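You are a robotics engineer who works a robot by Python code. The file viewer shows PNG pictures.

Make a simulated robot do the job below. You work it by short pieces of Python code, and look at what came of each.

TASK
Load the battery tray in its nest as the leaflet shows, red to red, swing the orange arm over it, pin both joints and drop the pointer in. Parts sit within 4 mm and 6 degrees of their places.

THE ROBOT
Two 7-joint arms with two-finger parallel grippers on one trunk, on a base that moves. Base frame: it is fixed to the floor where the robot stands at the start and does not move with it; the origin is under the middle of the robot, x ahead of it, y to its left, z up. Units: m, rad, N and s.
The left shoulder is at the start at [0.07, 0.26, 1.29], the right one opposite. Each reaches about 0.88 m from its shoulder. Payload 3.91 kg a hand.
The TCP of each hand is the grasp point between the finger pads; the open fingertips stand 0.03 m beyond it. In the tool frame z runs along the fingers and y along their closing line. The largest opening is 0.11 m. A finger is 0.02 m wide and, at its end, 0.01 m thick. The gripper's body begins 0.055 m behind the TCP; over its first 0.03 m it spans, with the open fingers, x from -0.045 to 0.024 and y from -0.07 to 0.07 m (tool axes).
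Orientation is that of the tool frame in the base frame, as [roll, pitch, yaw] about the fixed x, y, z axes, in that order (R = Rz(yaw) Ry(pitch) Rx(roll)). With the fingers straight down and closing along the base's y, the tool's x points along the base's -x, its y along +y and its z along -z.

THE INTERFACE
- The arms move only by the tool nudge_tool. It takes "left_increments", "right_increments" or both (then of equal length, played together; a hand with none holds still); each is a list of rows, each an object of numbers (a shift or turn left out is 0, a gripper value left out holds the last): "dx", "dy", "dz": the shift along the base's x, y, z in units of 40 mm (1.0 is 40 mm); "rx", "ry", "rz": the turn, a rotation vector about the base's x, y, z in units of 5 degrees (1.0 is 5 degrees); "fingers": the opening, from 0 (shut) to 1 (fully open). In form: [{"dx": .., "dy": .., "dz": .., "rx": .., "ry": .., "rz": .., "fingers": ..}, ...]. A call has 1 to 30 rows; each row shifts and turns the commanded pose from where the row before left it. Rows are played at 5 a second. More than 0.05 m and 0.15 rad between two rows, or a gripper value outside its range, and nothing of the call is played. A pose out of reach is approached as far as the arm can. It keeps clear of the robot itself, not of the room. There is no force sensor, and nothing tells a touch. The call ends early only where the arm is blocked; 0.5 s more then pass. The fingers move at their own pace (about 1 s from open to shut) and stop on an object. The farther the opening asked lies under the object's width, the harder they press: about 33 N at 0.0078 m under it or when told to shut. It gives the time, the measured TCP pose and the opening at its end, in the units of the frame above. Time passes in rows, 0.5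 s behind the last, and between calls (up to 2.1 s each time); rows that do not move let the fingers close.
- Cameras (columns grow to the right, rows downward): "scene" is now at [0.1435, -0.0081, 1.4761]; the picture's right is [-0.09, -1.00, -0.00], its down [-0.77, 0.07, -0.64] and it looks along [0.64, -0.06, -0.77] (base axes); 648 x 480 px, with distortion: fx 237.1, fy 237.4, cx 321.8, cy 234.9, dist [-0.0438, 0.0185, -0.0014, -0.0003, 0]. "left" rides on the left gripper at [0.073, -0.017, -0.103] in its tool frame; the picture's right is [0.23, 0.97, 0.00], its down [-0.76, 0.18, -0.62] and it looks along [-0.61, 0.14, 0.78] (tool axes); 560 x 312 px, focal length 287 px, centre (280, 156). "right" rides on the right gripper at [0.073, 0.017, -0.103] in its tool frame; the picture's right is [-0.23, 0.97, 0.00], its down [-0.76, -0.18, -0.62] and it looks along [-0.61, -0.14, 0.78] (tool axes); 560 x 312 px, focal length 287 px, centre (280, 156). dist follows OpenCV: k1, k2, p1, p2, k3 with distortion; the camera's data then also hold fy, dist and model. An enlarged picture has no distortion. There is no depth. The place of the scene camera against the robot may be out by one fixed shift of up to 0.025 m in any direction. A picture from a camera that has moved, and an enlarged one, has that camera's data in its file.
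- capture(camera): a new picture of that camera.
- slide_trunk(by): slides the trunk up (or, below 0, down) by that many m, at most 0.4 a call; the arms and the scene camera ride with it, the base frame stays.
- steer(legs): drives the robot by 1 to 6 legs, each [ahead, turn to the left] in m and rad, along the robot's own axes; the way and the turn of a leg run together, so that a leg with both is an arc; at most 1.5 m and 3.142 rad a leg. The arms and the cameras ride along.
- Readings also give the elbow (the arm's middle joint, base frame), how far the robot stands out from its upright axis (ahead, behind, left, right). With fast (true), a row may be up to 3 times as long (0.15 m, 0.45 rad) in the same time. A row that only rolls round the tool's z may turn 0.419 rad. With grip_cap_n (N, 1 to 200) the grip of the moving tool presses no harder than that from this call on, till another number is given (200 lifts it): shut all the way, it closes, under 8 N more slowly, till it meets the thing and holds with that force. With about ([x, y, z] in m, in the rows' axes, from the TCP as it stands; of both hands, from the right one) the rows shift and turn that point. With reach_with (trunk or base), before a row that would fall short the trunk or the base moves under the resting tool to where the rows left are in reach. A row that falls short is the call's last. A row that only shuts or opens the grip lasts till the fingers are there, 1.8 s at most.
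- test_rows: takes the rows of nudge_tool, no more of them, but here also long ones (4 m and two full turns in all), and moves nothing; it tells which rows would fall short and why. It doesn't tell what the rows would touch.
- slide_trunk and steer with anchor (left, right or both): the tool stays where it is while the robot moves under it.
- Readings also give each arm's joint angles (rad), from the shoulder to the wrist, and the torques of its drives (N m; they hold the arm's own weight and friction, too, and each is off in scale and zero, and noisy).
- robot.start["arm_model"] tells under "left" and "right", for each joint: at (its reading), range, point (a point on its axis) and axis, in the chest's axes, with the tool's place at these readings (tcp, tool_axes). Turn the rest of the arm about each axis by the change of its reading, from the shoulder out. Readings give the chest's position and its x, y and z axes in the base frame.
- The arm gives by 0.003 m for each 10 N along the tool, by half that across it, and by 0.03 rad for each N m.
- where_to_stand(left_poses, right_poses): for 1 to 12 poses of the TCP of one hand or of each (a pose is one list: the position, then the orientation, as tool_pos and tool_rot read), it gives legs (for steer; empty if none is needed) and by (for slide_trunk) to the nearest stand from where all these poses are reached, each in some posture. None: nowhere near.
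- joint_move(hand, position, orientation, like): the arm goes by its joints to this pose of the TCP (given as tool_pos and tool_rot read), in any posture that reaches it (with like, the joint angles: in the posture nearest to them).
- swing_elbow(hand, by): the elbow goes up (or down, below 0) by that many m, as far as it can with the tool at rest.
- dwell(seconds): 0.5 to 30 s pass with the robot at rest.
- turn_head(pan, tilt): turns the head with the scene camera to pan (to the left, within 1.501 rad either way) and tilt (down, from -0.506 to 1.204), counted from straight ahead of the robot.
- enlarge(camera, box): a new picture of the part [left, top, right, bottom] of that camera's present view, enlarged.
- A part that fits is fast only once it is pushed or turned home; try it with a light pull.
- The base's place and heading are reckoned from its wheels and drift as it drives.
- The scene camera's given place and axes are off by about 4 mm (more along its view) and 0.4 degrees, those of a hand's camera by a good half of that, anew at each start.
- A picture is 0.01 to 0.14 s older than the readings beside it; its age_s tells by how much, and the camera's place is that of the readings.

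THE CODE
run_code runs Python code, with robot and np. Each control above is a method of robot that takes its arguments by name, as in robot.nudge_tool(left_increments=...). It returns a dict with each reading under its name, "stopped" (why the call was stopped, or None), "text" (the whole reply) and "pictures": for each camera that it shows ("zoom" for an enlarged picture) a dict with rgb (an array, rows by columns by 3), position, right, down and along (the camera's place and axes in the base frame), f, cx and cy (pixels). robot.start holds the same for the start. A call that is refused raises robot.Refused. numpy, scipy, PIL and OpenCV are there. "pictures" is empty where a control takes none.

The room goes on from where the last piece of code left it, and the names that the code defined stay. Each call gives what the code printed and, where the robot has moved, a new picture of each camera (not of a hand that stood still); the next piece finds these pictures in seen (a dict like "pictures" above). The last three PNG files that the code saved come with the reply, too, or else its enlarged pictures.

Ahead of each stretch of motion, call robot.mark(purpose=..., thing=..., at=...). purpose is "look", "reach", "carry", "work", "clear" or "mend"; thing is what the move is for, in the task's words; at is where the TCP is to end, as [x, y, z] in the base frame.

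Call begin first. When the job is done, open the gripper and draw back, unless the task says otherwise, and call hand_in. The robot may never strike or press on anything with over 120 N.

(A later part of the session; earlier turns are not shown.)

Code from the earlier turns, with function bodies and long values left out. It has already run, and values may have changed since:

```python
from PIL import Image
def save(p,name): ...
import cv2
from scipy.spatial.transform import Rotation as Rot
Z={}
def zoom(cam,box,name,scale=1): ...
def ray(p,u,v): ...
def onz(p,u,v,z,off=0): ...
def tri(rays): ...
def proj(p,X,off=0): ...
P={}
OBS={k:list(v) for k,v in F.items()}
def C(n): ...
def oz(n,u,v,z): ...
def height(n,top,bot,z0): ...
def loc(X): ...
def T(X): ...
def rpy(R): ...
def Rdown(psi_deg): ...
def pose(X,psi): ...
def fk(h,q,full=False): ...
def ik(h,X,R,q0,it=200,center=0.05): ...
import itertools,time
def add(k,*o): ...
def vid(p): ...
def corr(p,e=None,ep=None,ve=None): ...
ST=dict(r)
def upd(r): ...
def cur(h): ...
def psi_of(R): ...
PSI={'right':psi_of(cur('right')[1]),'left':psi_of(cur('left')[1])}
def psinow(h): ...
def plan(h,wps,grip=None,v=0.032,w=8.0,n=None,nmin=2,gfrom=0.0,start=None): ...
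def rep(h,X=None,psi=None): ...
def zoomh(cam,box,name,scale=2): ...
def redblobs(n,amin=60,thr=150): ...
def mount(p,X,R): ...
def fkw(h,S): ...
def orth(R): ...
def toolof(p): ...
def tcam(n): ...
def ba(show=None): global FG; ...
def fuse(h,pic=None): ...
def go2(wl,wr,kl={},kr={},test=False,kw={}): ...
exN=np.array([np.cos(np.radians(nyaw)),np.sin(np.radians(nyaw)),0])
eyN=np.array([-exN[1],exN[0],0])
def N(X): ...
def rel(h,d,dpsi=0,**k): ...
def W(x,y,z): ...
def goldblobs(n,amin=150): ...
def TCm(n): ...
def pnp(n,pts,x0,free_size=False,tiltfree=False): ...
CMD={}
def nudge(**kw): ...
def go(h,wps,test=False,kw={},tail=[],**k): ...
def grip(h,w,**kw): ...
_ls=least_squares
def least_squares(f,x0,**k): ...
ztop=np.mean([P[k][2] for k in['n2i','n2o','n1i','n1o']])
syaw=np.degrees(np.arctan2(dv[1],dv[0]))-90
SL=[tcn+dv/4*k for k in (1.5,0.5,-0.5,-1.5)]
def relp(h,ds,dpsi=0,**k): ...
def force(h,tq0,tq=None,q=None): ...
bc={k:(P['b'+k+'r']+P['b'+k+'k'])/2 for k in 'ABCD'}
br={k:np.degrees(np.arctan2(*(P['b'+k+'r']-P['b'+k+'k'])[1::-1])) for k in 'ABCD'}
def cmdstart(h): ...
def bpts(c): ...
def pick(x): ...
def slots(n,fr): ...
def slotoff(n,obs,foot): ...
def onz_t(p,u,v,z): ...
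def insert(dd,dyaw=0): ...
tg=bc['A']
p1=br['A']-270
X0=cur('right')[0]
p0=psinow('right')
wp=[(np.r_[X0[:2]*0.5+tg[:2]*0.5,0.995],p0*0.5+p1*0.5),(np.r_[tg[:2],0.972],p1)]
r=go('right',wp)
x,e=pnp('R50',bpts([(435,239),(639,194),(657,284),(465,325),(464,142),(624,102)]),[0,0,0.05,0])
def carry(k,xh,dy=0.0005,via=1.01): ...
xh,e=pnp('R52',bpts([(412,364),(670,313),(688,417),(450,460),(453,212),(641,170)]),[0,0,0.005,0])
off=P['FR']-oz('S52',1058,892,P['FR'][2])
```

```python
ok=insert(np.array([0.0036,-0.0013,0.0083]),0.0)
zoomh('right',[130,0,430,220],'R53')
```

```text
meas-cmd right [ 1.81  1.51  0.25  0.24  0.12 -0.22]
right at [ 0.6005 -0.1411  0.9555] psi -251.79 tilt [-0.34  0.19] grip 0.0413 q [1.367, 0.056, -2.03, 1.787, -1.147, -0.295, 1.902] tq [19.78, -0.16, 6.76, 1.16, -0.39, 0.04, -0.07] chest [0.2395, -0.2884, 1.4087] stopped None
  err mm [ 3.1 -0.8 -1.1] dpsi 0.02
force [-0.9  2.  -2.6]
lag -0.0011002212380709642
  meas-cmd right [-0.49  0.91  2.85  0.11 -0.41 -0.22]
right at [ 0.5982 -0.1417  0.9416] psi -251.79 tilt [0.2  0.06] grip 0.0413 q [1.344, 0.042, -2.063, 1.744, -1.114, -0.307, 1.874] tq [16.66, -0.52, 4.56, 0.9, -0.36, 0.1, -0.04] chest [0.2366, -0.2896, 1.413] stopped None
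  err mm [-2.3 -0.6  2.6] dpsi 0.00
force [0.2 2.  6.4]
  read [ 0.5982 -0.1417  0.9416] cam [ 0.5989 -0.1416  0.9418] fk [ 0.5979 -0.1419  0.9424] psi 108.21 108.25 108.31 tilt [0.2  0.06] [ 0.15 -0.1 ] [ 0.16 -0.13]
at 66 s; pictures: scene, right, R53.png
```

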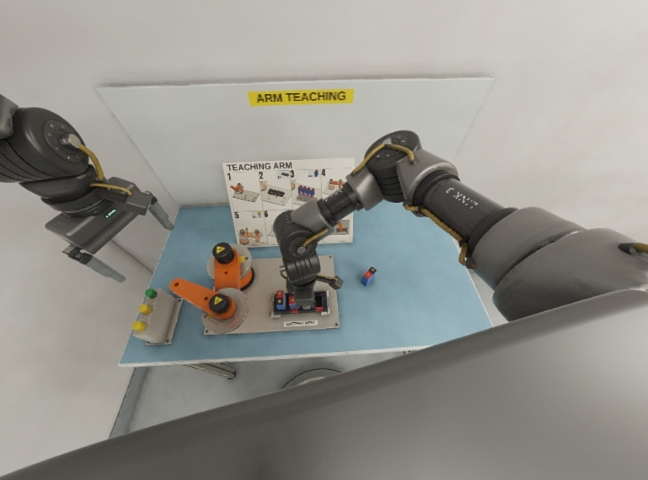

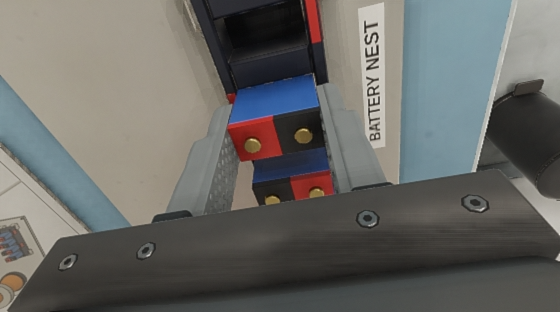

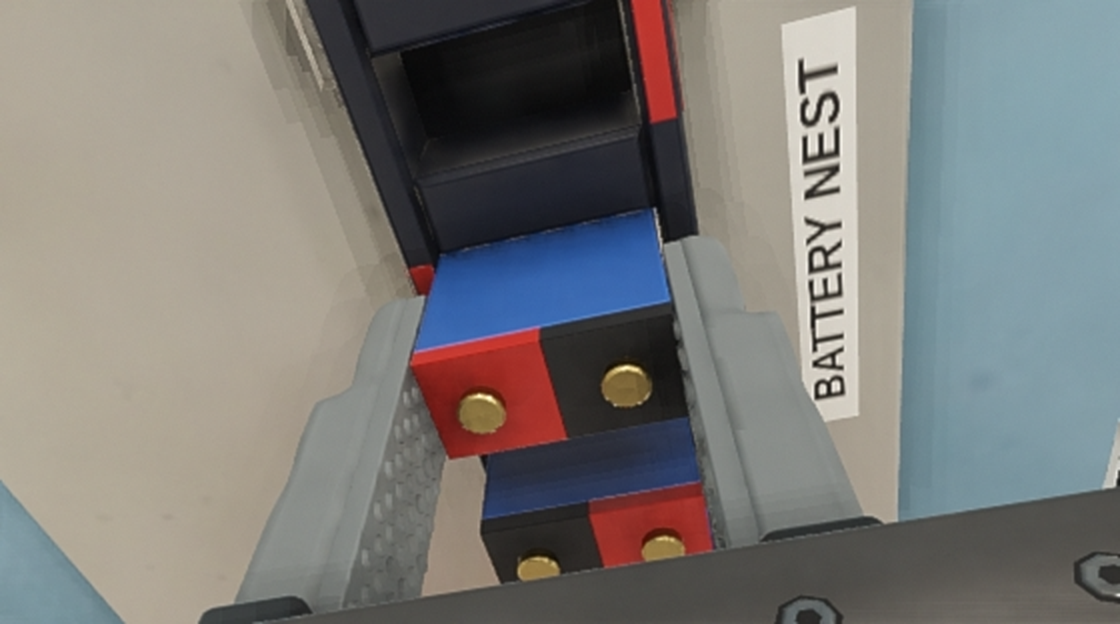

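```python
robot.mark(purpose='clear',thing='battery',at=[float(SL[2][0]),float(SL[2][1]),0.98])
grip('right',0.066); fuse('right')
X0=cur('right')[0]; tg=bc['B']; p0=psinow('right'); p1=br['B']-450
wp=[(np.r_[X0[:2],0.975],p0),(np.r_[X0[:2]*0.8+tg[:2]*0.2,0.997],p0*0.8+p1*0.2),(np.r_[X0[:2]*0.2+tg[:2]*0.8,0.99],p0*0.15+p1*0.85),(np.r_[tg[:2],0.972],p1)]
t=robot.test_rows(right_increments=plan('right',wp+[(np.r_[tg[:2],0.927],p1)]))['text']; print(t)
if 'every row' in t:
    robot.mark(purpose='reach',thing='battery',at=[float(tg[0]),float(tg[1]),0.927])
    r=go('right',wp); fuse('right')
    zoomh('right',[130,0,430,220],'R60'); zoom('scene',[245,245,355,330],'S60',2)
```

```text
meas-cmd right [-0.29 -0.19 -0.95  0.11 -0.41 -0.22]
right at [ 0.5984 -0.1428  0.9378] psi -251.79 tilt [0.2  0.06] grip 0.0655 q [1.339, 0.042, -2.066, 1.742, -1.11, -0.312, 1.873] tq [19.56, -1.31, 6.79, 1.43, -0.02, -0.02, -0.04] chest [0.2381, -0.2893, 1.4133] stopped None
  read [ 0.5984 -0.1428  0.9378] cam [ 0.5977 -0.1429  0.9384] fk [ 0.5983 -0.1423  0.9401] psi 108.21 108.21 108.24 tilt [0.2  0.06] [ 0.26 -0.03] [ 0.11 -0.08]
every row is in reach
  meas-cmd right [ 0.75  0.66 -0.33 -0.15 -0.06 -0.14]
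right at [ 0.7298 -0.3103  0.9723] psi -300.44 tilt [-0.23  0.13] grip 0.0655 q [1.403, 0.639, -2.016, 1.946, -1.098, -0.312, 2.299] tq [18.95, 0.38, 6.36, 1.58, -0.07, -0.11, -0.01] chest [0.2384, -0.2901, 1.4123] stopped None
  err mm [1.4 0.9 0.3] dpsi 0.07
  read [ 0.7298 -0.3103  0.9723] cam [ 0.7283 -0.3115  0.972 ] fk [ 0.7295 -0.3113  0.9727] psi 59.56 59.54 59.45 tilt [-0.23  0.13] [-0.26  0.04] [-0.4  0.1]
at 70 s; pictures: scene, right, R60.png, S60.png
```

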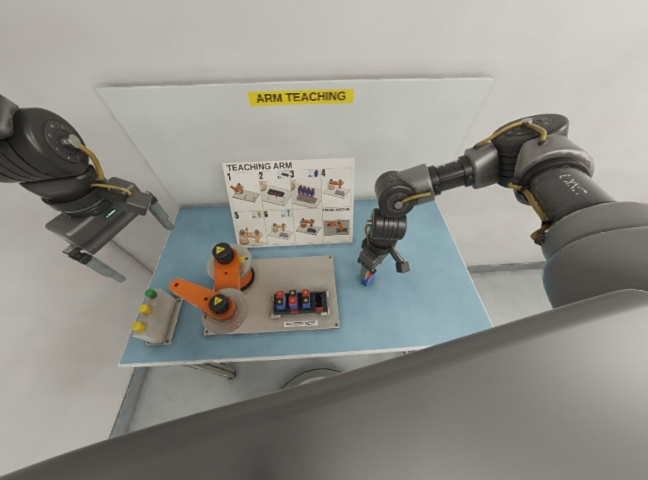

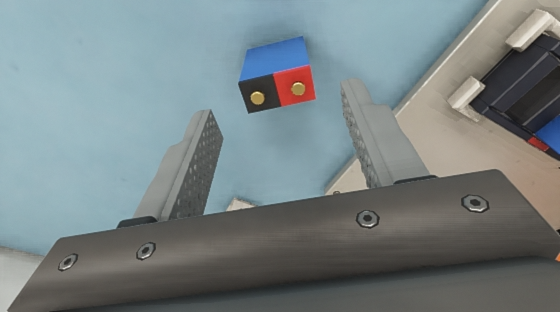

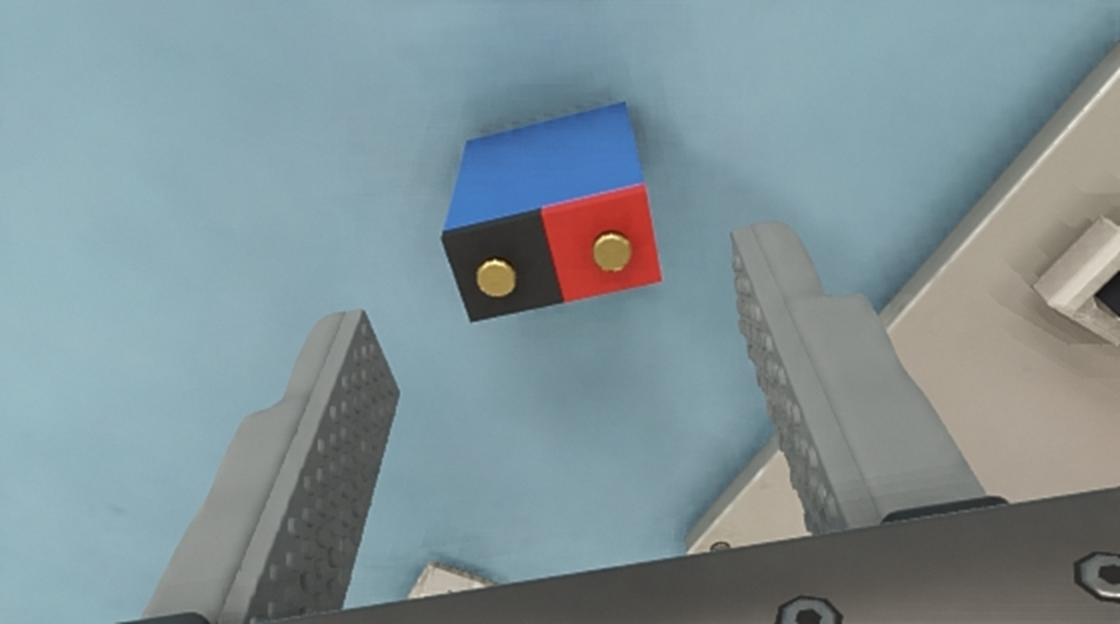

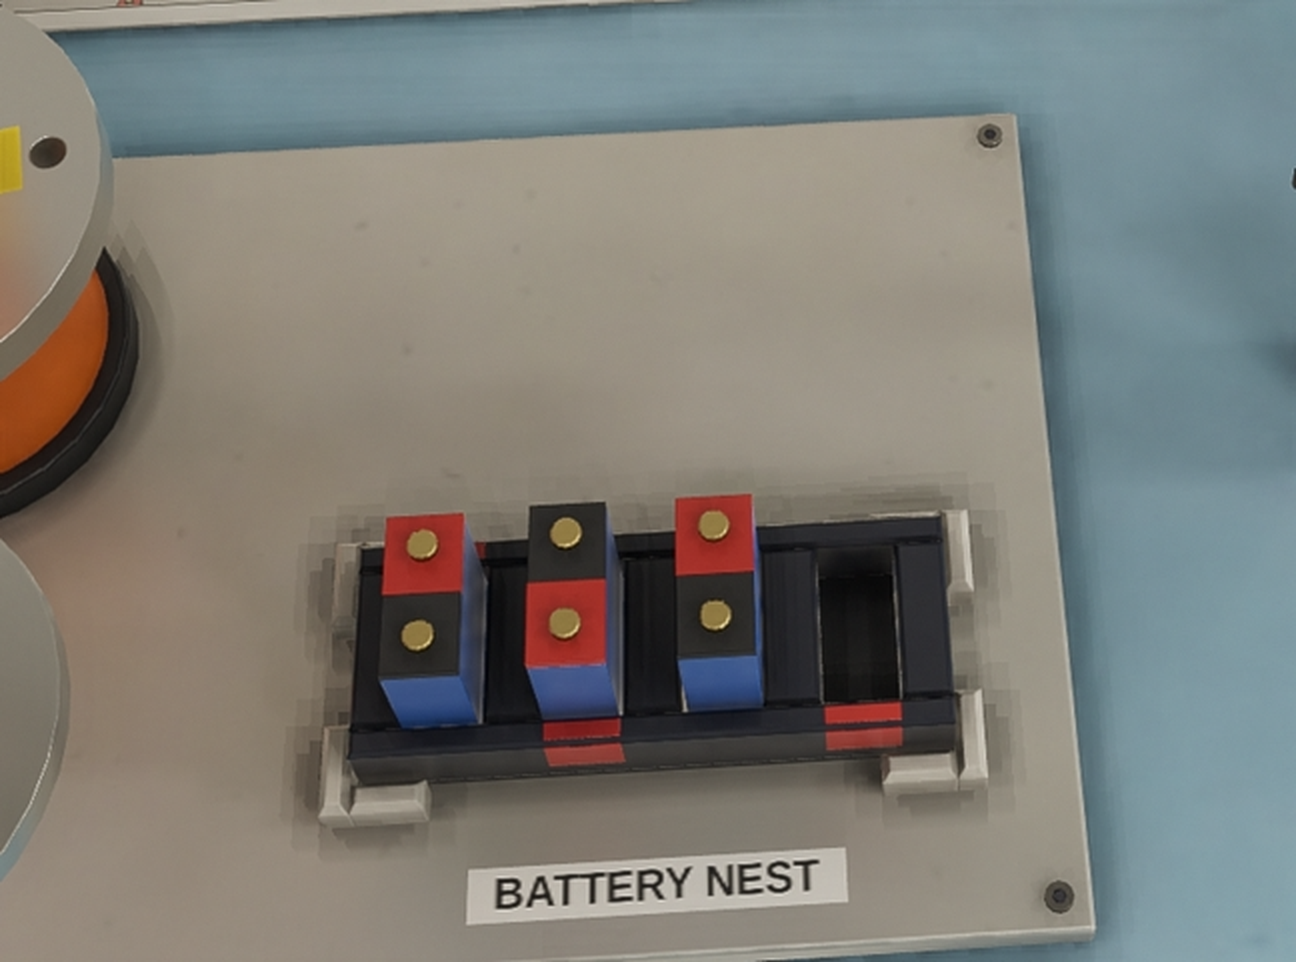

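```python
x,e=pnp('R60',bpts([(442,237),(646,190),(662,280),(471,322),(467,141),(626,101)]),[0,0,0.05,0]); print(x,e)
add('bBk',('R60',496,277));add('bBr',('R60',612,251))
off=P['FR']-oz('S60',1058,896,P['FR'][2]); m4=oz('S60',863.5,712,ztop)+off; print(N(m4)); SL[3]=m4+0.0253*exN; print(N(SL[3]))
pick(x)
if 0.040<ST['right_grip_width']<0.043:
    carry(3,np.zeros(2),dy=-0.0005,via=1.0)
    zoomh('right',[130,0,430,220],'R62'); zoom('scene',[245,245,355,330],'S62',2)
```

```text
[ 0.0001 -0.0002  0.0539 -0.4737] 0.794156776373768
[-25.969  -54.4518 896.3637]
[ -0.669  -54.4518 896.3637]
descent [-0.0002 -0.0001 -0.0471]
  meas-cmd right [ 1.   -1.25  0.31 -0.2  -0.04 -0.1 ]
right at [ 0.7299 -0.3123  0.9258] psi -299.92 tilt [-0.26  0.08] grip 0.0655 q [1.316, 0.611, -2.049, 1.833, -1.005, -0.351, 2.199] tq [18.77, 0.93, 6.4, 1.53, 0.01, 0.01, -0.04] chest [0.2383, -0.2896, 1.4133] stopped None
  err mm [ 1.  -1.3  0.8] dpsi 0.09
  meas-cmd right [ 1.1  -0.85  0.21 -0.3   0.02 -0.22]
right at [ 0.73   -0.3119  0.9257] psi -300.03 tilt [-0.31 -0.02] grip 0.0415 q [1.314, 0.609, -2.049, 1.833, -1.007, -0.351, 2.199] tq [18.29, 0.92, 6.16, 1.76, -0.05, -0.03, -0.02] chest [0.2384, -0.2896, 1.4133] stopped None
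  read [ 0.73   -0.3119  0.9257] cam [ 0.73   -0.3108  0.9256] fk [ 0.7287 -0.3112  0.9271] psi 59.97 60.05 60.13 tilt [-0.31 -0.02] [-0.17  0.01] [-0.38 -0.04]
every row is in reach
  meas-cmd right [-0.09  1.62  1.04  0.1  -0.03 -0.26]
right at [ 0.6086 -0.1744  0.9729] psi -251.85 tilt [-0.19  0.3 ] grip 0.0415 q [1.401, 0.14, -2.035, 1.918, -1.155, -0.319, 1.939] tq [18.91, -1.1, 7.14, 1.35, 0.09, -0.08, -0.09] chest [0.2393, -0.2887, 1.4118] stopped None
  err mm [-1.2  1.9  0.9] dpsi -0.13
  read [ 0.6086 -0.1744  0.9729] cam [ 0.6078 -0.1738  0.9733] fk [ 0.6082 -0.1741  0.9731] psi 108.15 108.12 108.09 tilt [-0.19  0.3 ] [-0.04  0.34] [-0.29  0.24]
at 75 s; pictures: scene, right, R62.png, S62.png
```

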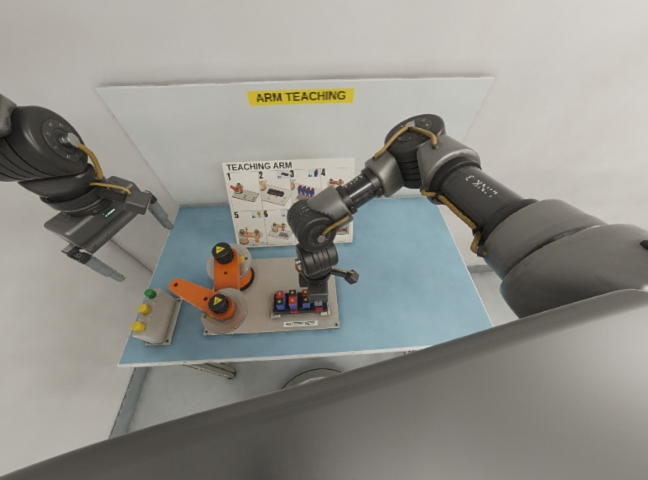

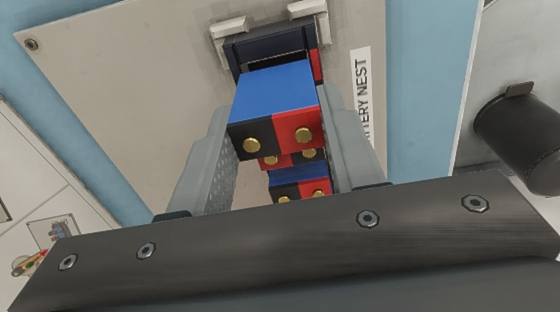

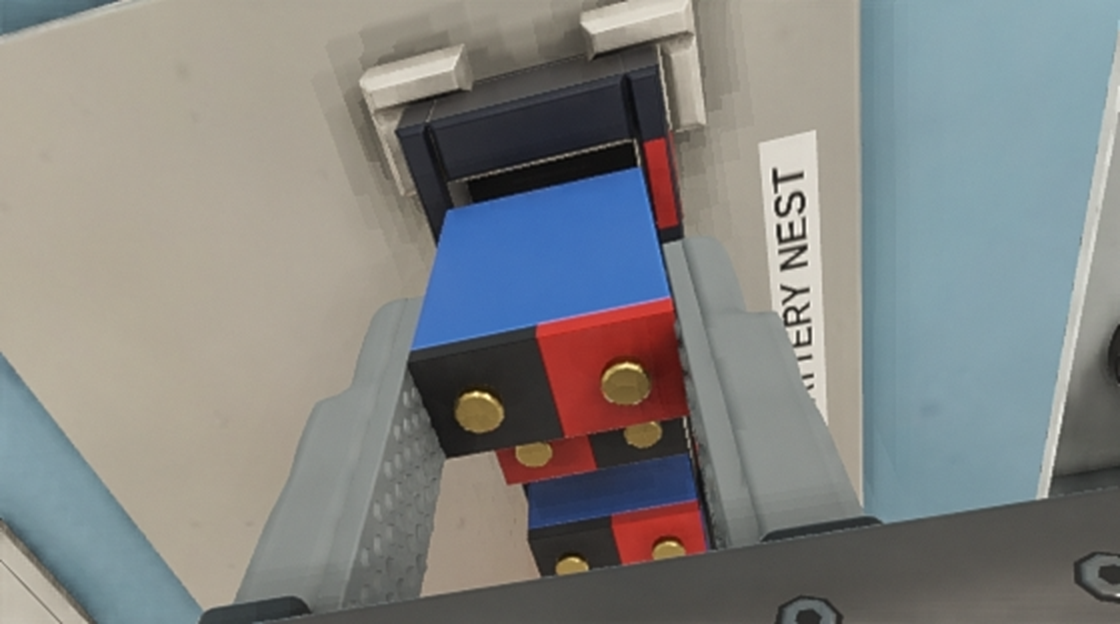

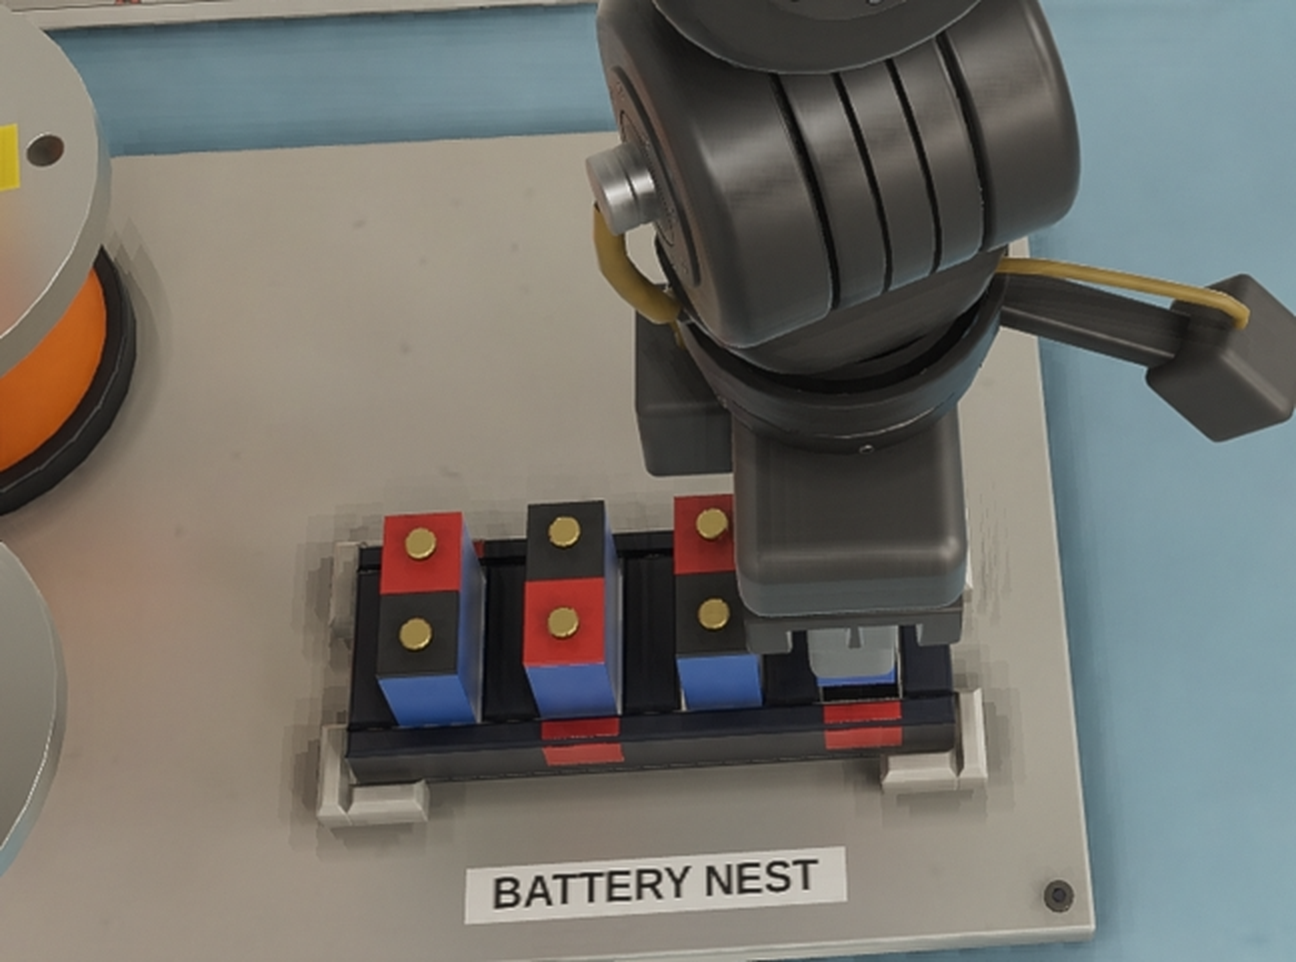

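```python
xh,e=pnp('R62',bpts([(409,362),(671,310),(688,415),(447,458),(448,210),(641,167)]),[0,0,0.005,0]); print(xh,e)
dd,dy=slotoff('R62',[(10.1,23.1,644,142),(10.1,27.5,666,138),(-10.1,23.1,657,229),(-10.1,27.5,678,225),(22.3,-27.5,400,131),(22.3,27.5,656,71)],(0,0,0.0657,(448,210),(641,167)))
off=P['FR']-oz('S62',1058,895,P['FR'][2])
print([N(oz('S62',u,v,0.9073)+off) for u,v in [(818,686),(895,682)]],N(oz('S62',862.5,711,ztop)+off),N(SL[3]))
```

```text
[ 0.     -0.0003  0.0072  0.3682] 1.0996265477813267
slot [ 0.0038 -0.0006  0.0734  1.4171] 4.453034307447751 foot [ 0.0008 -0.      0.0657] 0.041728267764903286 => move tool x,y mm [ 3.  -0.6] gap 7.7
[array([-22.5264, -42.9754, 907.3   ]), array([-22.5644, -63.0716, 907.3   ])] [-26.0396 -54.2987 896.3637] [ -0.669  -54.4518 896.3637]
at 75 s; pictures: none, as the robot has not moved
```

```python
p=TCm('R62')
for z in (0.0755,0.0765): print(z,[(onz(p,u,v,z)*1000).round(1) for u,v in [(644,142),(666,138),(657,229),(678,225),(400,131),(656,71),(446,181),(636,139)]])
p=TCm('R32'); print([(onz(p,u,v,0.0755)*1000).round(1) for u,v in [(449,192),(637,150)]])
```

```text
0.0755 [array([12.2, 22.5, 75.5]), array([11.9, 27.3, 75.5]), array([-8. , 22.2, 75.5]), array([-8.2, 27. , 75.5]), array([ 26.3, -27.7,  75.5]), array([25.7, 27.3, 75.5]), array([ 13.7, -21.5,  75.5]), array([13.2, 21. , 75.5])]
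0.0765 [array([11.8, 22.6, 76.5]), array([11.6, 27.3, 76.5]), array([-8.5, 22.2, 76.5]), array([-8.6, 27.1, 76.5]), array([ 26. , -27.9,  76.5]), array([25.5, 27.3, 76.5]), array([ 13.4, -21.8,  76.5]), array([12.9, 21. , 76.5])]
[array([ 11.2, -21.7,  75.5]), array([10.8, 20.8, 75.5])]
at 75 s; pictures: none, as the robot has not moved
```

```python
ok=insert(np.array([0.0014,-0.0005,0.0102]),0.0)
zoomh('right',[130,0,430,220],'R63')
```

```text
meas-cmd right [-1.    1.19  1.65 -0.11 -0.1  -0.2 ]
right at [ 0.6086 -0.176   0.9563] psi -251.79 tilt [-0.12  0.08] grip 0.0415 q [1.367, 0.141, -2.051, 1.878, -1.134, -0.342, 1.897] tq [18.95, -0.42, 5.41, 1.54, -0.74, 0.18, 0.02] chest [0.2388, -0.2882, 1.4119] stopped None
  err mm [-0.5 -0.7  0.4] dpsi 0.09
force [-0.9  3.3 -0.5]
lag 0.0004225513043529805
  meas-cmd right [ 0.3   2.39  1.25 -0.19 -0.07 -0.26]
right at [ 0.6099 -0.1748  0.9394] psi -251.85 tilt [-0.16  0.01] grip 0.0415 q [1.335, 0.14, -2.063, 1.833, -1.114, -0.354, 1.857] tq [17.45, -0.59, 5.0, 1.05, -0.69, 0.08, -0.05] chest [0.2377, -0.2892, 1.4118] stopped None
  err mm [ 1.3  1.2 -0.4] dpsi -0.06
force [-0.5  2.2  4.3]
  read [ 0.6099 -0.1748  0.9394] cam [ 0.6104 -0.1742  0.9407] fk [ 0.6094 -0.1763  0.9403] psi 108.15 108.24 108.14 tilt [-0.16  0.01] [-0.06  0.14] [-0.21 -0.05]
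at 77 s; pictures: scene, right, R63.png
```

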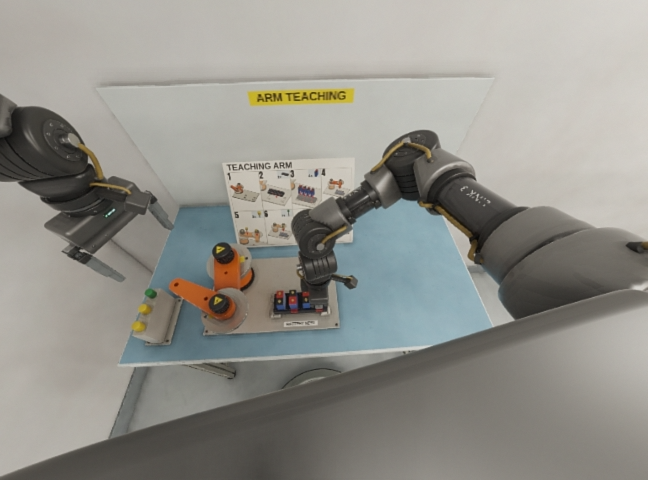

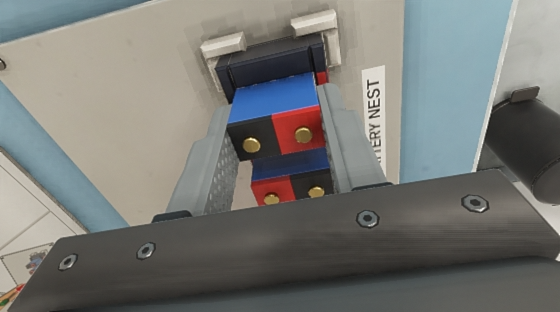

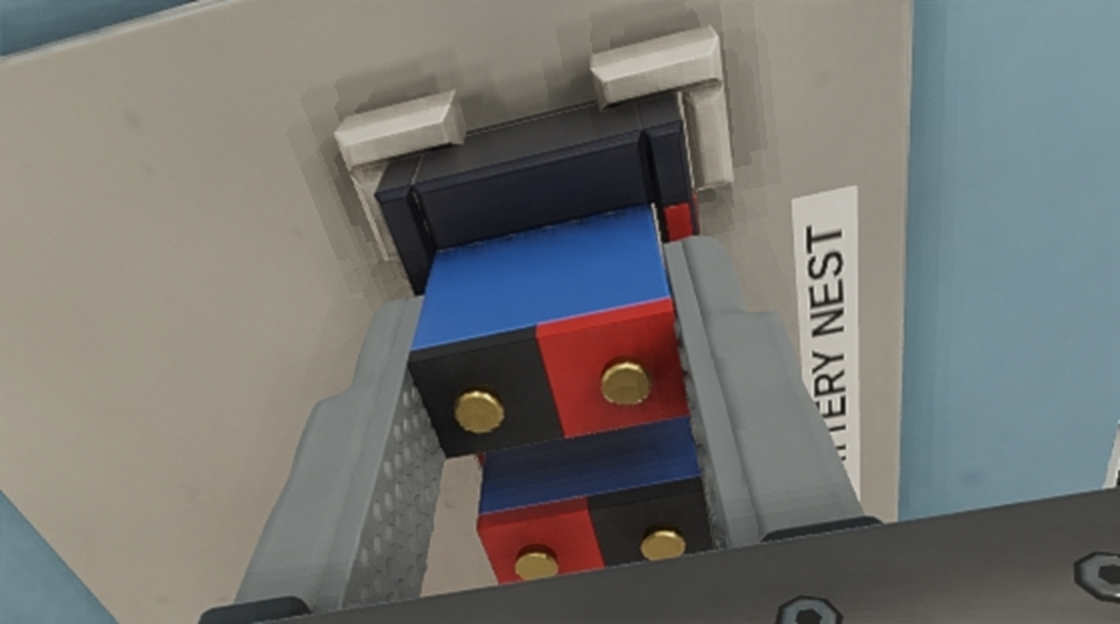

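```python
zoom('scene',[160,235,270,340],'S70',2)
zoomh('left',[110,0,350,130],'L70'); zoomh('left',[245,50,375,140],'L71')
```

```text
at 77 s; pictures: S70.png, L70.png, L71.png
```

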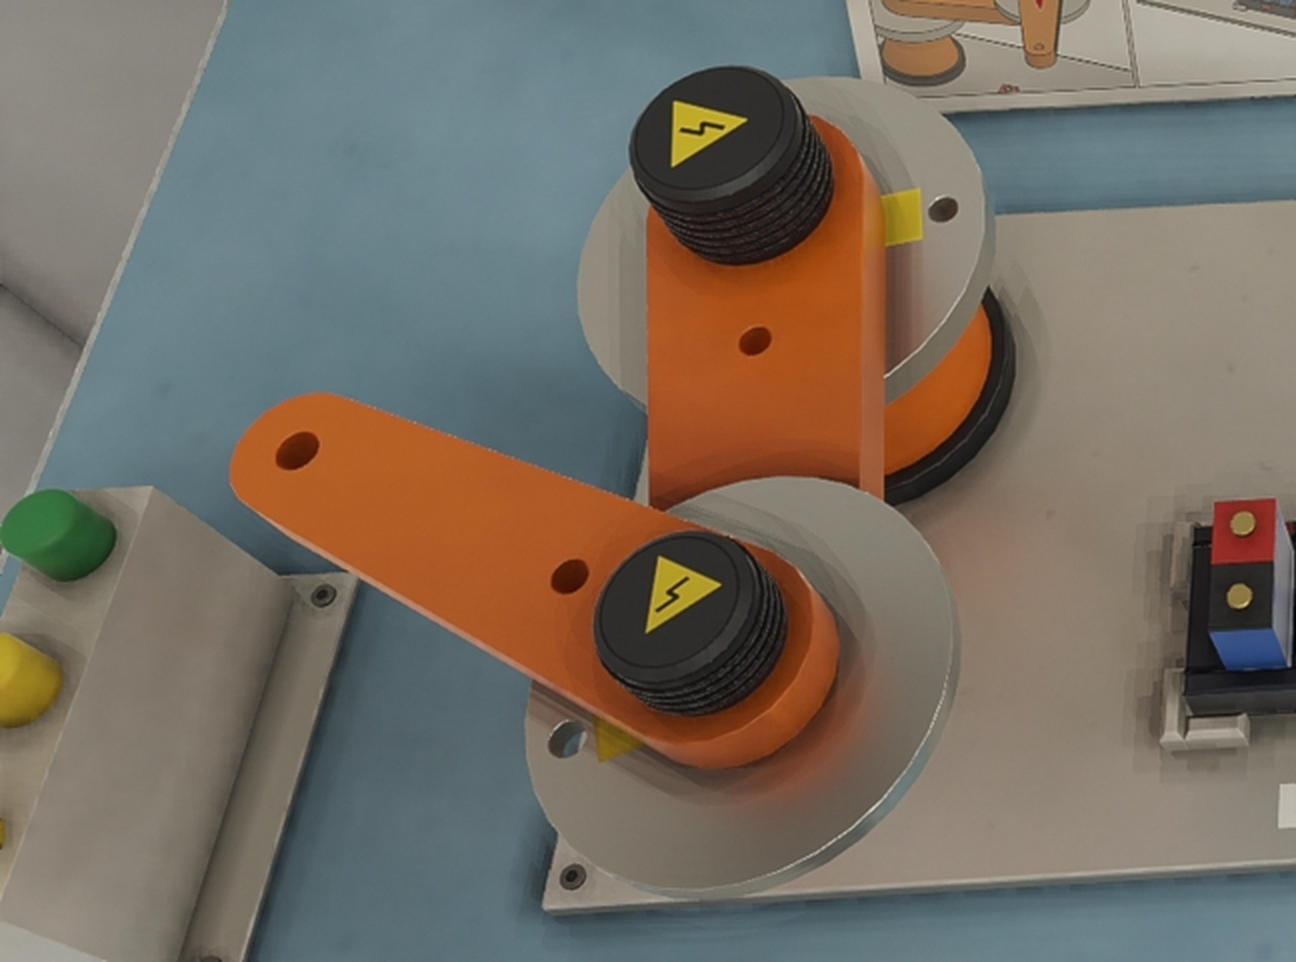

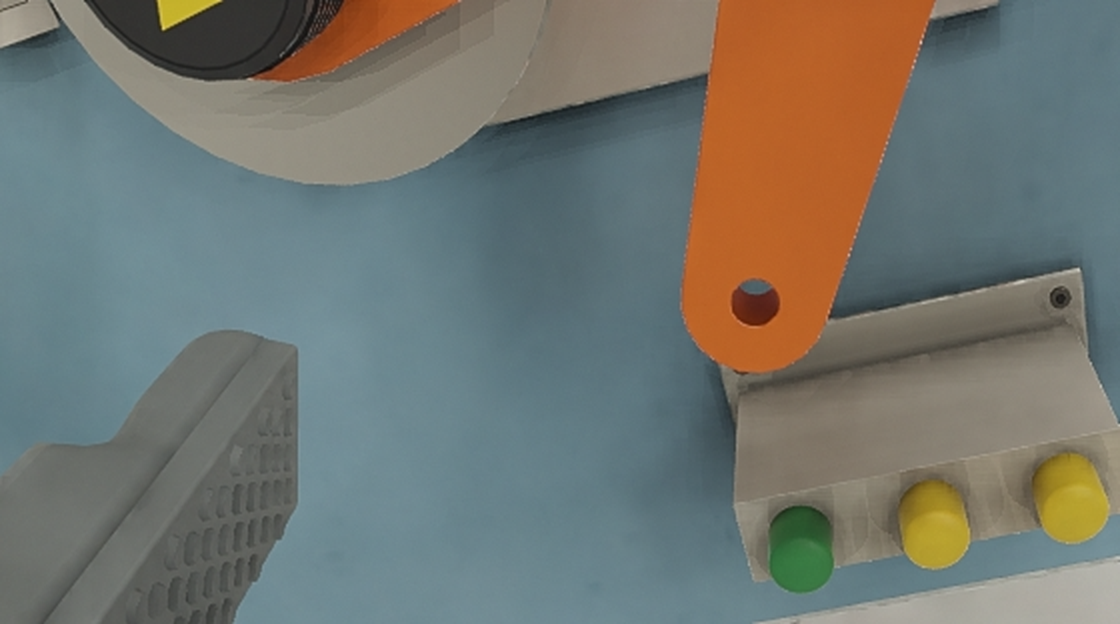

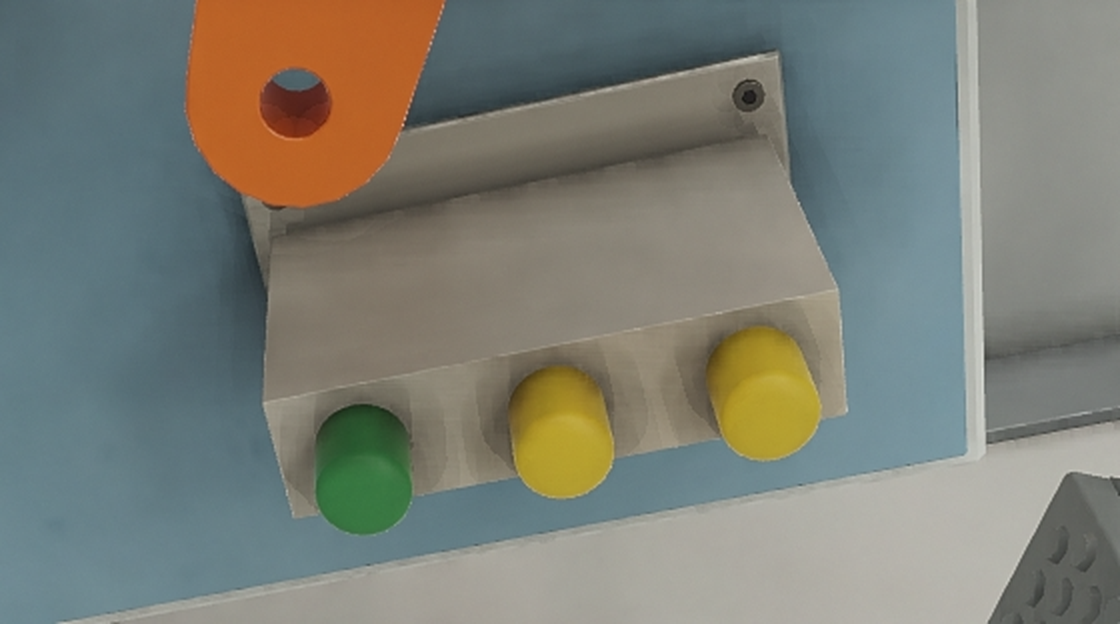

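```python
add('ph',('S70',297,451),('L70',755,302),('L71',296,103));add('fh',('S70',570,576));add('dh',('S70',567,739));add('uh',('S70',755,341));add('sh',('S70',943,208))
add('FL',('S70',572,877));add('ss2',('S70',323,595));add('ss1',('L70',1060,298),('L71',748,95))
add('t1',('S70',646,634));add('t2',('S70',722,585));add('t3',('S70',660,556));add('s1',('S70',747,120));add('s2',('S70',674,100),('L70',163,31));add('s3',('S70',671,167));add('ym1',('S70',920,188));add('ym2',('S70',922,239))
add('k1',('L71',264,405),('S70',152,487),('L11',399,515),('S13',84,485));add('k2',('L71',837,290),('L11',696,169),('L3',537,206));add('k3',('L71',847,411),('L11',776,212),('L3',654,195))
for k in ('trNLb','trNRb','trFR','Cc1','Cc2','Cc4'): OBS.pop(k,None)
t0=time.time();ba(show=['FR','FL','ph','fh','dh','uh','sh','t1','s1','s2','s3','k1','k2','k3','ss1','ss2']);print(time.time()-t0)
from scipy.ndimage import map_coordinates,gaussian_filter
def projs(p,X):
    d=X-p['position']; z=d@p['along']; return p['cx']+p['f']*(d@p['right'])/z,p['cy']+p['f']*(d@p['down'])/z
def ortho(n,c,z,half,px=0.0002,p=None):
    p=p or C(n); k=int(2*half/px); g=(np.arange(k)+.5)*px-half
    X=np.zeros((k,k,3)); X[...,0]=c[0]-g[:,None]; X[...,1]=c[1]-g[None,:]; X[...,2]=z
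    u,v=projs(p,X); return cv2.remap(Z[n]['rgb'],(u-.5).astype('f4'),(v-.5).astype('f4'),cv2.INTER_CUBIC)
def circ(n,pts,z):
    Q=np.array([oz(n,u,v,z)[:2] for u,v in pts]); s=_ls(lambda x:np.linalg.norm(Q-x[:2],axis=1)-x[2],np.r_[Q.mean(0),0.05]); return s.x,np.abs(s.fun).max()
zs=P['sh'][2]; ze=P['dh'][2]
ims=[ortho(n,[0.565,0.09],z,0.15,0.0005) for n,z in(('S70',zs),('L10',zs),('S70',ze),('L10',ze))]
Image.fromarray(np.vstack([np.hstack(ims[:2]),np.hstack(ims[2:])])).save('o.png')
```

```text
rms 0.4445827586272718 epoch [-0.0067  0.0007 -0.0001  0.0077] fg [0.0096 0.0299 0.0003] fres [0.5 0.8 0.2 0.4 1.2 1.1 1.1 0.3 0.6 0.2 1.7 1.  0.6 0.5 0.6 0.3 0.3 0.7 0.9]
scene [ 0.008   0.0072 -0.003   0.0063 -0.0034 -0.0038] [0.0011 0.0011 0.0012 0.0013 0.0013 0.0011]
scene0 [ 0.0101  0.0047 -0.0012  0.0071 -0.0033 -0.0036] [0.0015 0.0014 0.0015 0.0014 0.0017 0.0016]
left [-0.0006 -0.0007 -0.0027  0.0041  0.0044  0.0067] [0.0003 0.0005 0.0008 0.0012 0.0013 0.0012]
right [ 0.0007 -0.001   0.0014  0.0016  0.0011 -0.0004] [0.0003 0.0005 0.0008 0.0013 0.0014 0.0011]
FR [ 0.56   -0.2437  0.8694] [0.0004 0.0004 0.001 ] [0.2, 0.3, 1.0, 1.0, 1.3, 0.4, 0.2, 0.4, 0.3, 0.7]
FL [0.4402 0.1192 0.8694] [0.0006 0.0008 0.0011] [0.6, 0.8, 0.5, 0.1, 0.4]
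dh [0.4555 0.0659 1.0117] [0.0006 0.0007 0.0011] [1.2, 0.7, 0.6, 0.3, 1.7, 0.6, 0.8]
fh [0.4902 0.0752 1.036 ] [0.0006 0.0007 0.001 ] [0.7, 1.0, 1.1, 1.3, 0.3, 0.7, 0.5]
t1 [0.4748 0.0308 1.0666] [0.0006 0.0006 0.001 ] [0.8, 0.9, 2.2, 0.6, 0.3, 0.3]
ph [0.5028 0.1684 1.0359] [0.0006 0.0008 0.001 ] [1.3, 0.9, 0.5, 0.9, 0.3, 0.4, 0.6, 0.6]
ss1 [0.3863 0.2196 0.863 ] [0.0008 0.0009 0.0013] [1.4, 0.3, 0.1, 1.0, 0.5, 0.7]
ss2 [0.5022 0.2577 0.863 ] [0.0007 0.001  0.0013] [0.4, 0.5, 0.5, 0.4]
uh [0.5787 0.0803 1.0026] [0.0006 0.0007 0.0011] [0.6, 0.4, 0.3, 0.4, 0.2]
sh [0.6497 0.0597 0.9739] [0.0006 0.0007 0.0012] [0.7, 0.9, 0.7, 0.6, 0.1, 0.9]
s1 [0.6304 0.0954 1.0443] [0.0008 0.0009 0.0014] [0.7, 2.3, 1.2]
s2 [0.6305 0.1207 1.0443] [0.0007 0.0009 0.0014] [0.6, 1.4, 0.9, 0.2]
s3 [0.609  0.109  1.0443] [0.0008 0.001  0.0014] [0.3, 0.7, 0.6]
k1 [0.5024 0.2719 0.9481] [0.0007 0.0014 0.0018] [2.1, 0.6, 1.4, 1.0]
k2 [0.3793 0.2294 0.9516] [0.0008 0.001  0.0014] [0.3, 0.7, 0.4]
k3 [0.3692 0.2589 0.9518] [0.0008 0.0011 0.0014] [2.0, 1.1, 0.7]
13.9306640625
at 77 s; pictures: o.png
```

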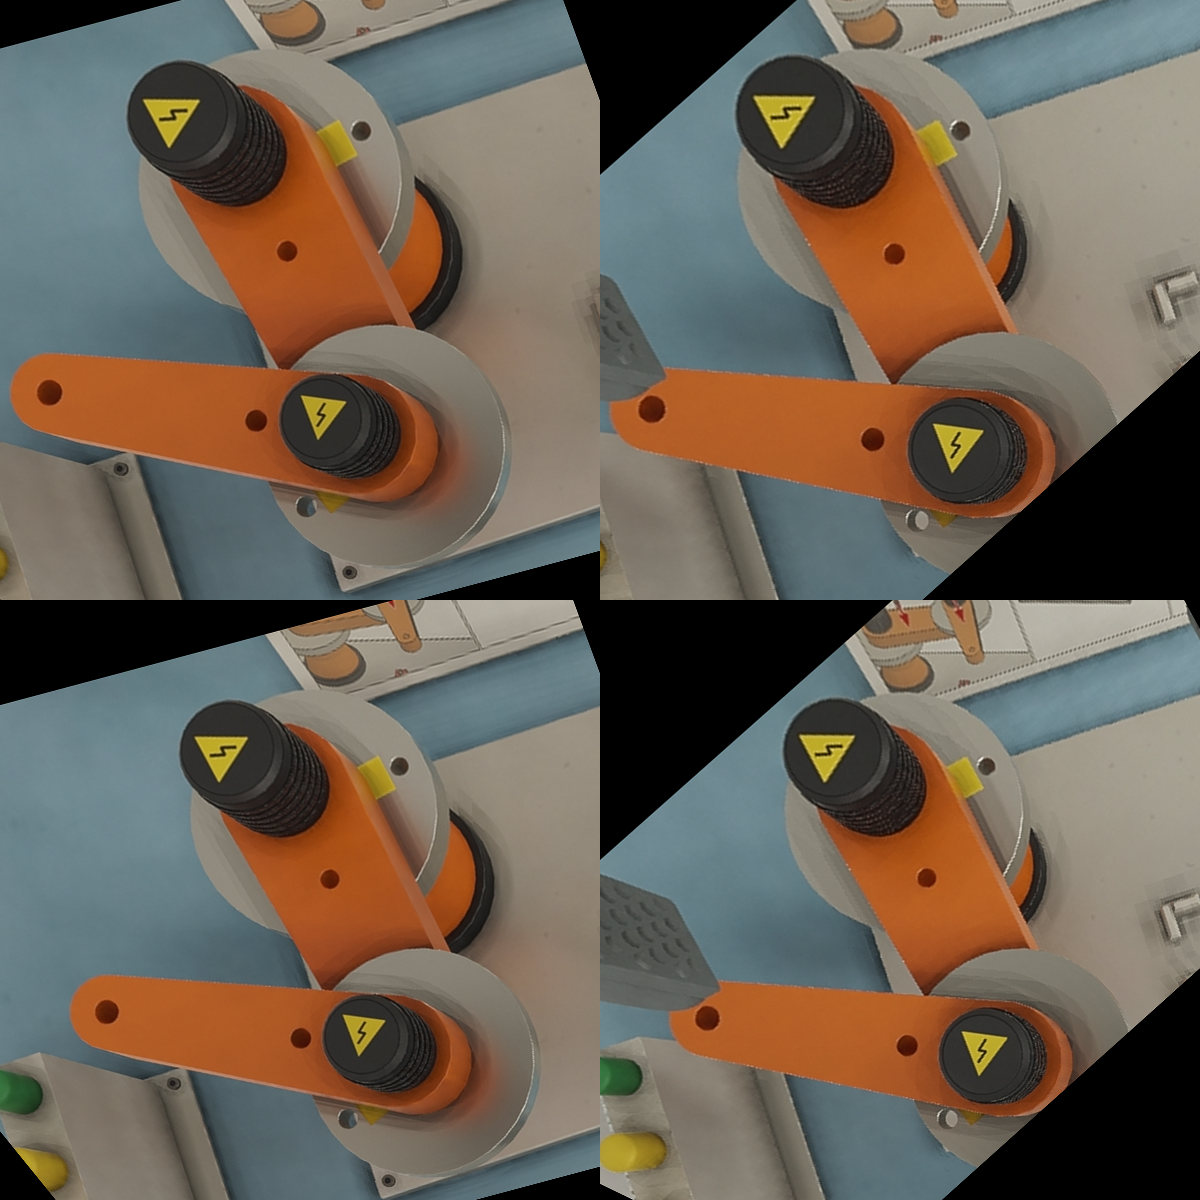

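```python
def fitrim(n,c,r,z,arcs,w=0.0025):
    p=C(n); im=gaussian_filter(Z[n]['rgb'].astype(float),(1,1,0)); out=[]
    for a0,a1 in arcs:
        for an in np.radians(np.arange(a0,a1,2.)):
            rr=r+np.arange(-w,w,0.0001); X=np.c_[c[0]+rr*np.cos(an),c[1]+rr*np.sin(an),np.full(len(rr),z)]; u,v=projs(p,X)
            if u.min()<2 or v.min()<2 or u.max()>im.shape[1]-2 or v.max()>im.shape[0]-2: continue
            pr=np.stack([map_coordinates(im[...,k],[v-.5,u-.5],order=1) for k in range(3)],1); g=np.linalg.norm(np.gradient(pr,axis=0),axis=1); i=g.argmax()
            if g[i]>1.5: out.append(X[i,:2])
    return np.array(out)
def fitc(Q):
    s=_ls(lambda x:(np.linalg.norm(Q-x[:2],axis=1)-x[2])/0.0002,np.r_[Q.mean(0),0.06],loss='cauchy'); return s.x,len(Q),np.median(np.abs(s.fun))*0.2
for n,arcs in (('S70',[(-65,10),(85,170)]),('S13',[(-65,10),(85,170)]),('L10',[(-65,5),(85,165)]),('L70',[(30,170)])):
    print('shoulder',n,fitc(fitrim(n,[0.6255,0.1085],0.0645,zs,arcs)))
for n,arcs in (('S70',[(-75,35),(110,190)]),('S13',[(-75,35),(110,190)]),('L10',[(-75,35),(105,140)])):
    print('elbow',n,fitc(fitrim(n,[0.4835,0.0285],0.0565,ze,arcs)))
def geo(x):
    S,E=x[:2],x[2:]; n=np.linalg.norm; cr=lambda a,b:(a[0]*b[1]-a[1]*b[0])
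    return [n(P['uh'][:2]-S)-n(P['sh'][:2]-S),n(P['fh'][:2]-E)-n(P['dh'][:2]-E),cr(P['ph'][:2]-E,P['fh'][:2]-E)/0.14,cr(E-S,P['uh'][:2]-S)/0.16]
print(_ls(geo,[0.625,0.11,0.484,0.028]).x)
```

```text
shoulder S70 (array([0.6246, 0.105 , 0.0657]), 67, np.float64(0.13158026753873342))
shoulder S13 (array([0.6247, 0.1051, 0.0657]), 68, np.float64(0.12003345185410824))
shoulder L10 (array([0.6249, 0.1056, 0.0657]), 61, np.float64(0.14708934046885058))
shoulder L70 (array([0.6249, 0.1054, 0.0658]), 70, np.float64(0.11502176918626317))
elbow S70 (array([0.484 , 0.0296, 0.0568]), 92, np.float64(0.14849669035349108))
elbow S13 (array([0.4839, 0.0294, 0.0569]), 94, np.float64(0.16880631397245272))
elbow L10 (array([0.4841, 0.0303, 0.0565]), 65, np.float64(0.1327248557333391))
[0.6245 0.1051 0.4839 0.0289]
at 77 s; pictures: none, as the robot has not moved
```

```python
S=np.array([0.6247,0.1052]);E=np.array([0.4839,0.0293]); L1=np.linalg.norm(E-S)
ang=lambda v:np.degrees(np.arctan2(v[1],v[0])); uv=lambda d:np.array([np.cos(np.radians(d)),np.sin(np.radians(d))])
a1=ang(E-S); a2=ang(P['ph'][:2]-E); a1f=a1+ang(P['sh'][:2]-S)-(ang(P['uh'][:2]-S)); a2f=a2+(a1f-a1)+ang(P['dh'][:2]-E)-ang(P['fh'][:2]-E)
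print(L1,a1,a2,a1f,a2f); Ef=S+L1*uv(a1f); print(Ef,Ef+0.1404*uv(a2f))
rg=0.098; G=E+rg*uv(a2)
def go2r(a,b,test=False,kw={}):
    n=max(len(a),len(b)); a=a+[{'dx':0}]*(n-len(a)); b=b+[{'dx':0}]*(n-len(b))
    if test: print(n,robot.test_rows(left_increments=a,right_increments=b)['text']); return
    r=nudge(left_increments=a,right_increments=b,**kw); upd(r); return r
def addtilt(rows,rv_deg,i0):
    n=len(rows)-i0
    for row in rows[i0:]:
        R=Rot.from_rotvec(np.radians(rv_deg)/n)*Rot.from_rotvec(np.radians(5)*np.array([row['rx'],row['ry'],row['rz']])); v=np.degrees(R.as_rotvec())/5
        row.update(rx=float(v[0]),ry=float(v[1]),rz=float(v[2]))
    return rows
robot.mark(purpose='clear',thing='battery',at=[float(v) for v in W(60,-230,1.16)])
grip('right',0.11); fuse('right'); fuse('left')
X0=cur('right')[0]
rr=plan('right',[(np.r_[X0[:2],0.98],psinow('right')),(W(15,-100,1.06),-248),(W(60,-230,1.16),-242)])
rr=addtilt(rr,25*np.r_[uv(28),0],3)
ll=plan('left',[(np.r_[G,1.105],a2)],grip=0.075,n=len(rr))
go2r(ll,rr,test=True)
# whole swing, as a test only
def swingpts(n,a1,a2,a1f,a2f,rg):
    wt=np.ones(n); wt[[0,-1]]=0.35; wt[[1,-2]]=0.7; u=np.r_[0,np.cumsum(wt)]/wt.sum()
    t1=a1+(a1f-a1)*u; t2=a2+(a2f-a2)*u
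    return np.array([S+L1*uv(p)+rg*uv(q) for p,q in zip(t1,t2)]),t2
def swingrows(*k):
    Q,t2=swingpts(*k); return [dict(dx=float(d[0]/0.04),dy=float(d[1]/0.04),rz=float(w/5)) for d,w in zip(np.diff(Q,axis=0),np.diff(t2))]
X0=cur('left')[0]; d=(np.r_[G,1.047]-X0)/0.04
print(robot.test_rows(left_increments=[dict(dx=d[0],dy=d[1],dz=d[2])]+swingrows(26,a1,a2,a1f,a2f,rg),right_increments=[dict(dy=-4,dx=3,dz=5)]+[{'dx':0}]*26)['text'])
```

```text
0.15995452478751582 -151.6725577992615 82.24227603449148 -61.3070794419402 218.22278839578286
[ 0.7015 -0.0351] [ 0.5912 -0.122 ]
  meas-cmd right [ 1.    2.19  0.05 -0.11 -0.1  -0.15]
right at [ 0.6106 -0.175   0.9382] psi -251.73 tilt [-0.12  0.08] grip 0.1099 q [1.332, 0.14, -2.063, 1.829, -1.112, -0.356, 1.854] tq [18.4, -0.32, 6.31, 1.82, -0.01, -0.09, -0.02] chest [0.238, -0.2893, 1.4116] stopped None
  read [ 0.6106 -0.175   0.9382] cam [ 0.6106 -0.1761  0.9377] fk [ 0.6097 -0.176   0.9388] psi 108.27 108.18 108.07 tilt [-0.12  0.08] [-0.07  0.07] [-0.21  0.02]
  read [0.5011 0.1255 1.2488] cam [0.5003 0.1256 1.2481] fk [0.4997 0.1254 1.2493] psi 83.11 83.12 83.12 tilt [-0.1  -0.05] [-0.23 -0.19] [-0.11 -0.03]
12 every row is in reach
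every row is in reach
at 78 s; pictures: scene, right
```

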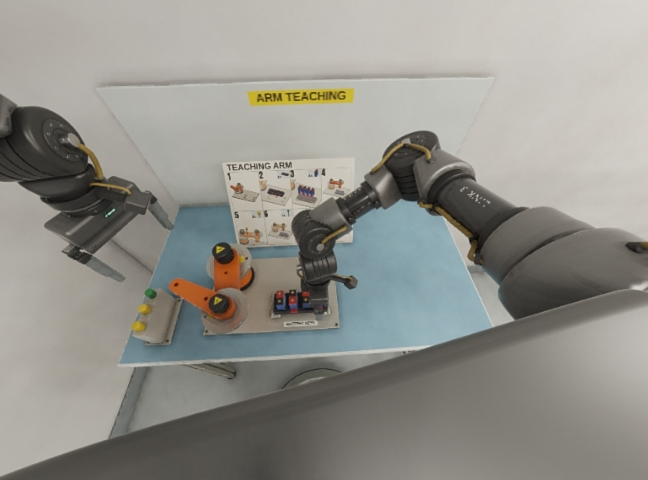

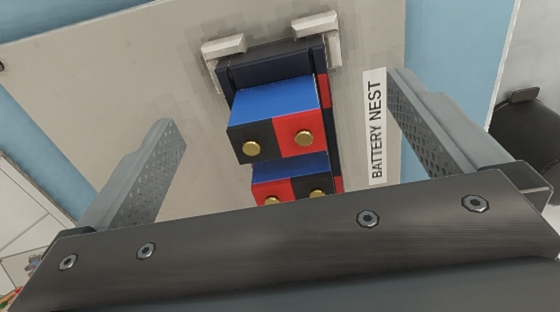

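```python
robot.mark(purpose='reach',thing='orange arm',at=[float(G[0]),float(G[1]),1.047])
r=go2r(ll,rr); PSI['left']=a2; rep('left',np.r_[G,1.105],a2); fuse('left'); print(cur('right')[0],ST['right_joint angles'])
zoomh('left',[130,0,430,170],'L80'); zoom('scene',[245,245,355,330],'S80',2); zoomh('right',[160,0,420,190],'R80')
```

```text
meas-cmd left [-0.73 -0.9   1.1  -0.01 -0.09 -0.05]
  meas-cmd right [-1.6   0.65  1.3  -0.27 -0.22 -0.33]
left at [0.4964 0.1255 1.1061] psi 82.20 tilt [ 0.09 -0.01] grip 0.0754 q [1.813, 0.585, -2.114, 2.171, -1.121, -0.054, -2.265] tq [25.24, -2.27, 7.41, -0.62, 0.17, -0.13, 0.28] chest [0.2382, -0.2899, 1.4102] stopped None
  err mm [-0.7 -0.9  1.1] dpsi -0.05
  read [0.4964 0.1255 1.1061] cam [0.4962 0.1268 1.1063] fk [0.4952 0.126  1.1043] psi 82.2 82.27 82.24 tilt [ 0.09 -0.01] [ 0.02 -0.04] [ 0.   -0.04]
[ 0.7187 -0.3251  1.1615] [1.737, 1.052, -1.833, 2.251, -1.028, 0.162, 1.236]
at 81 s; pictures: scene, right, left, L80.png, S80.png, R80.png
```

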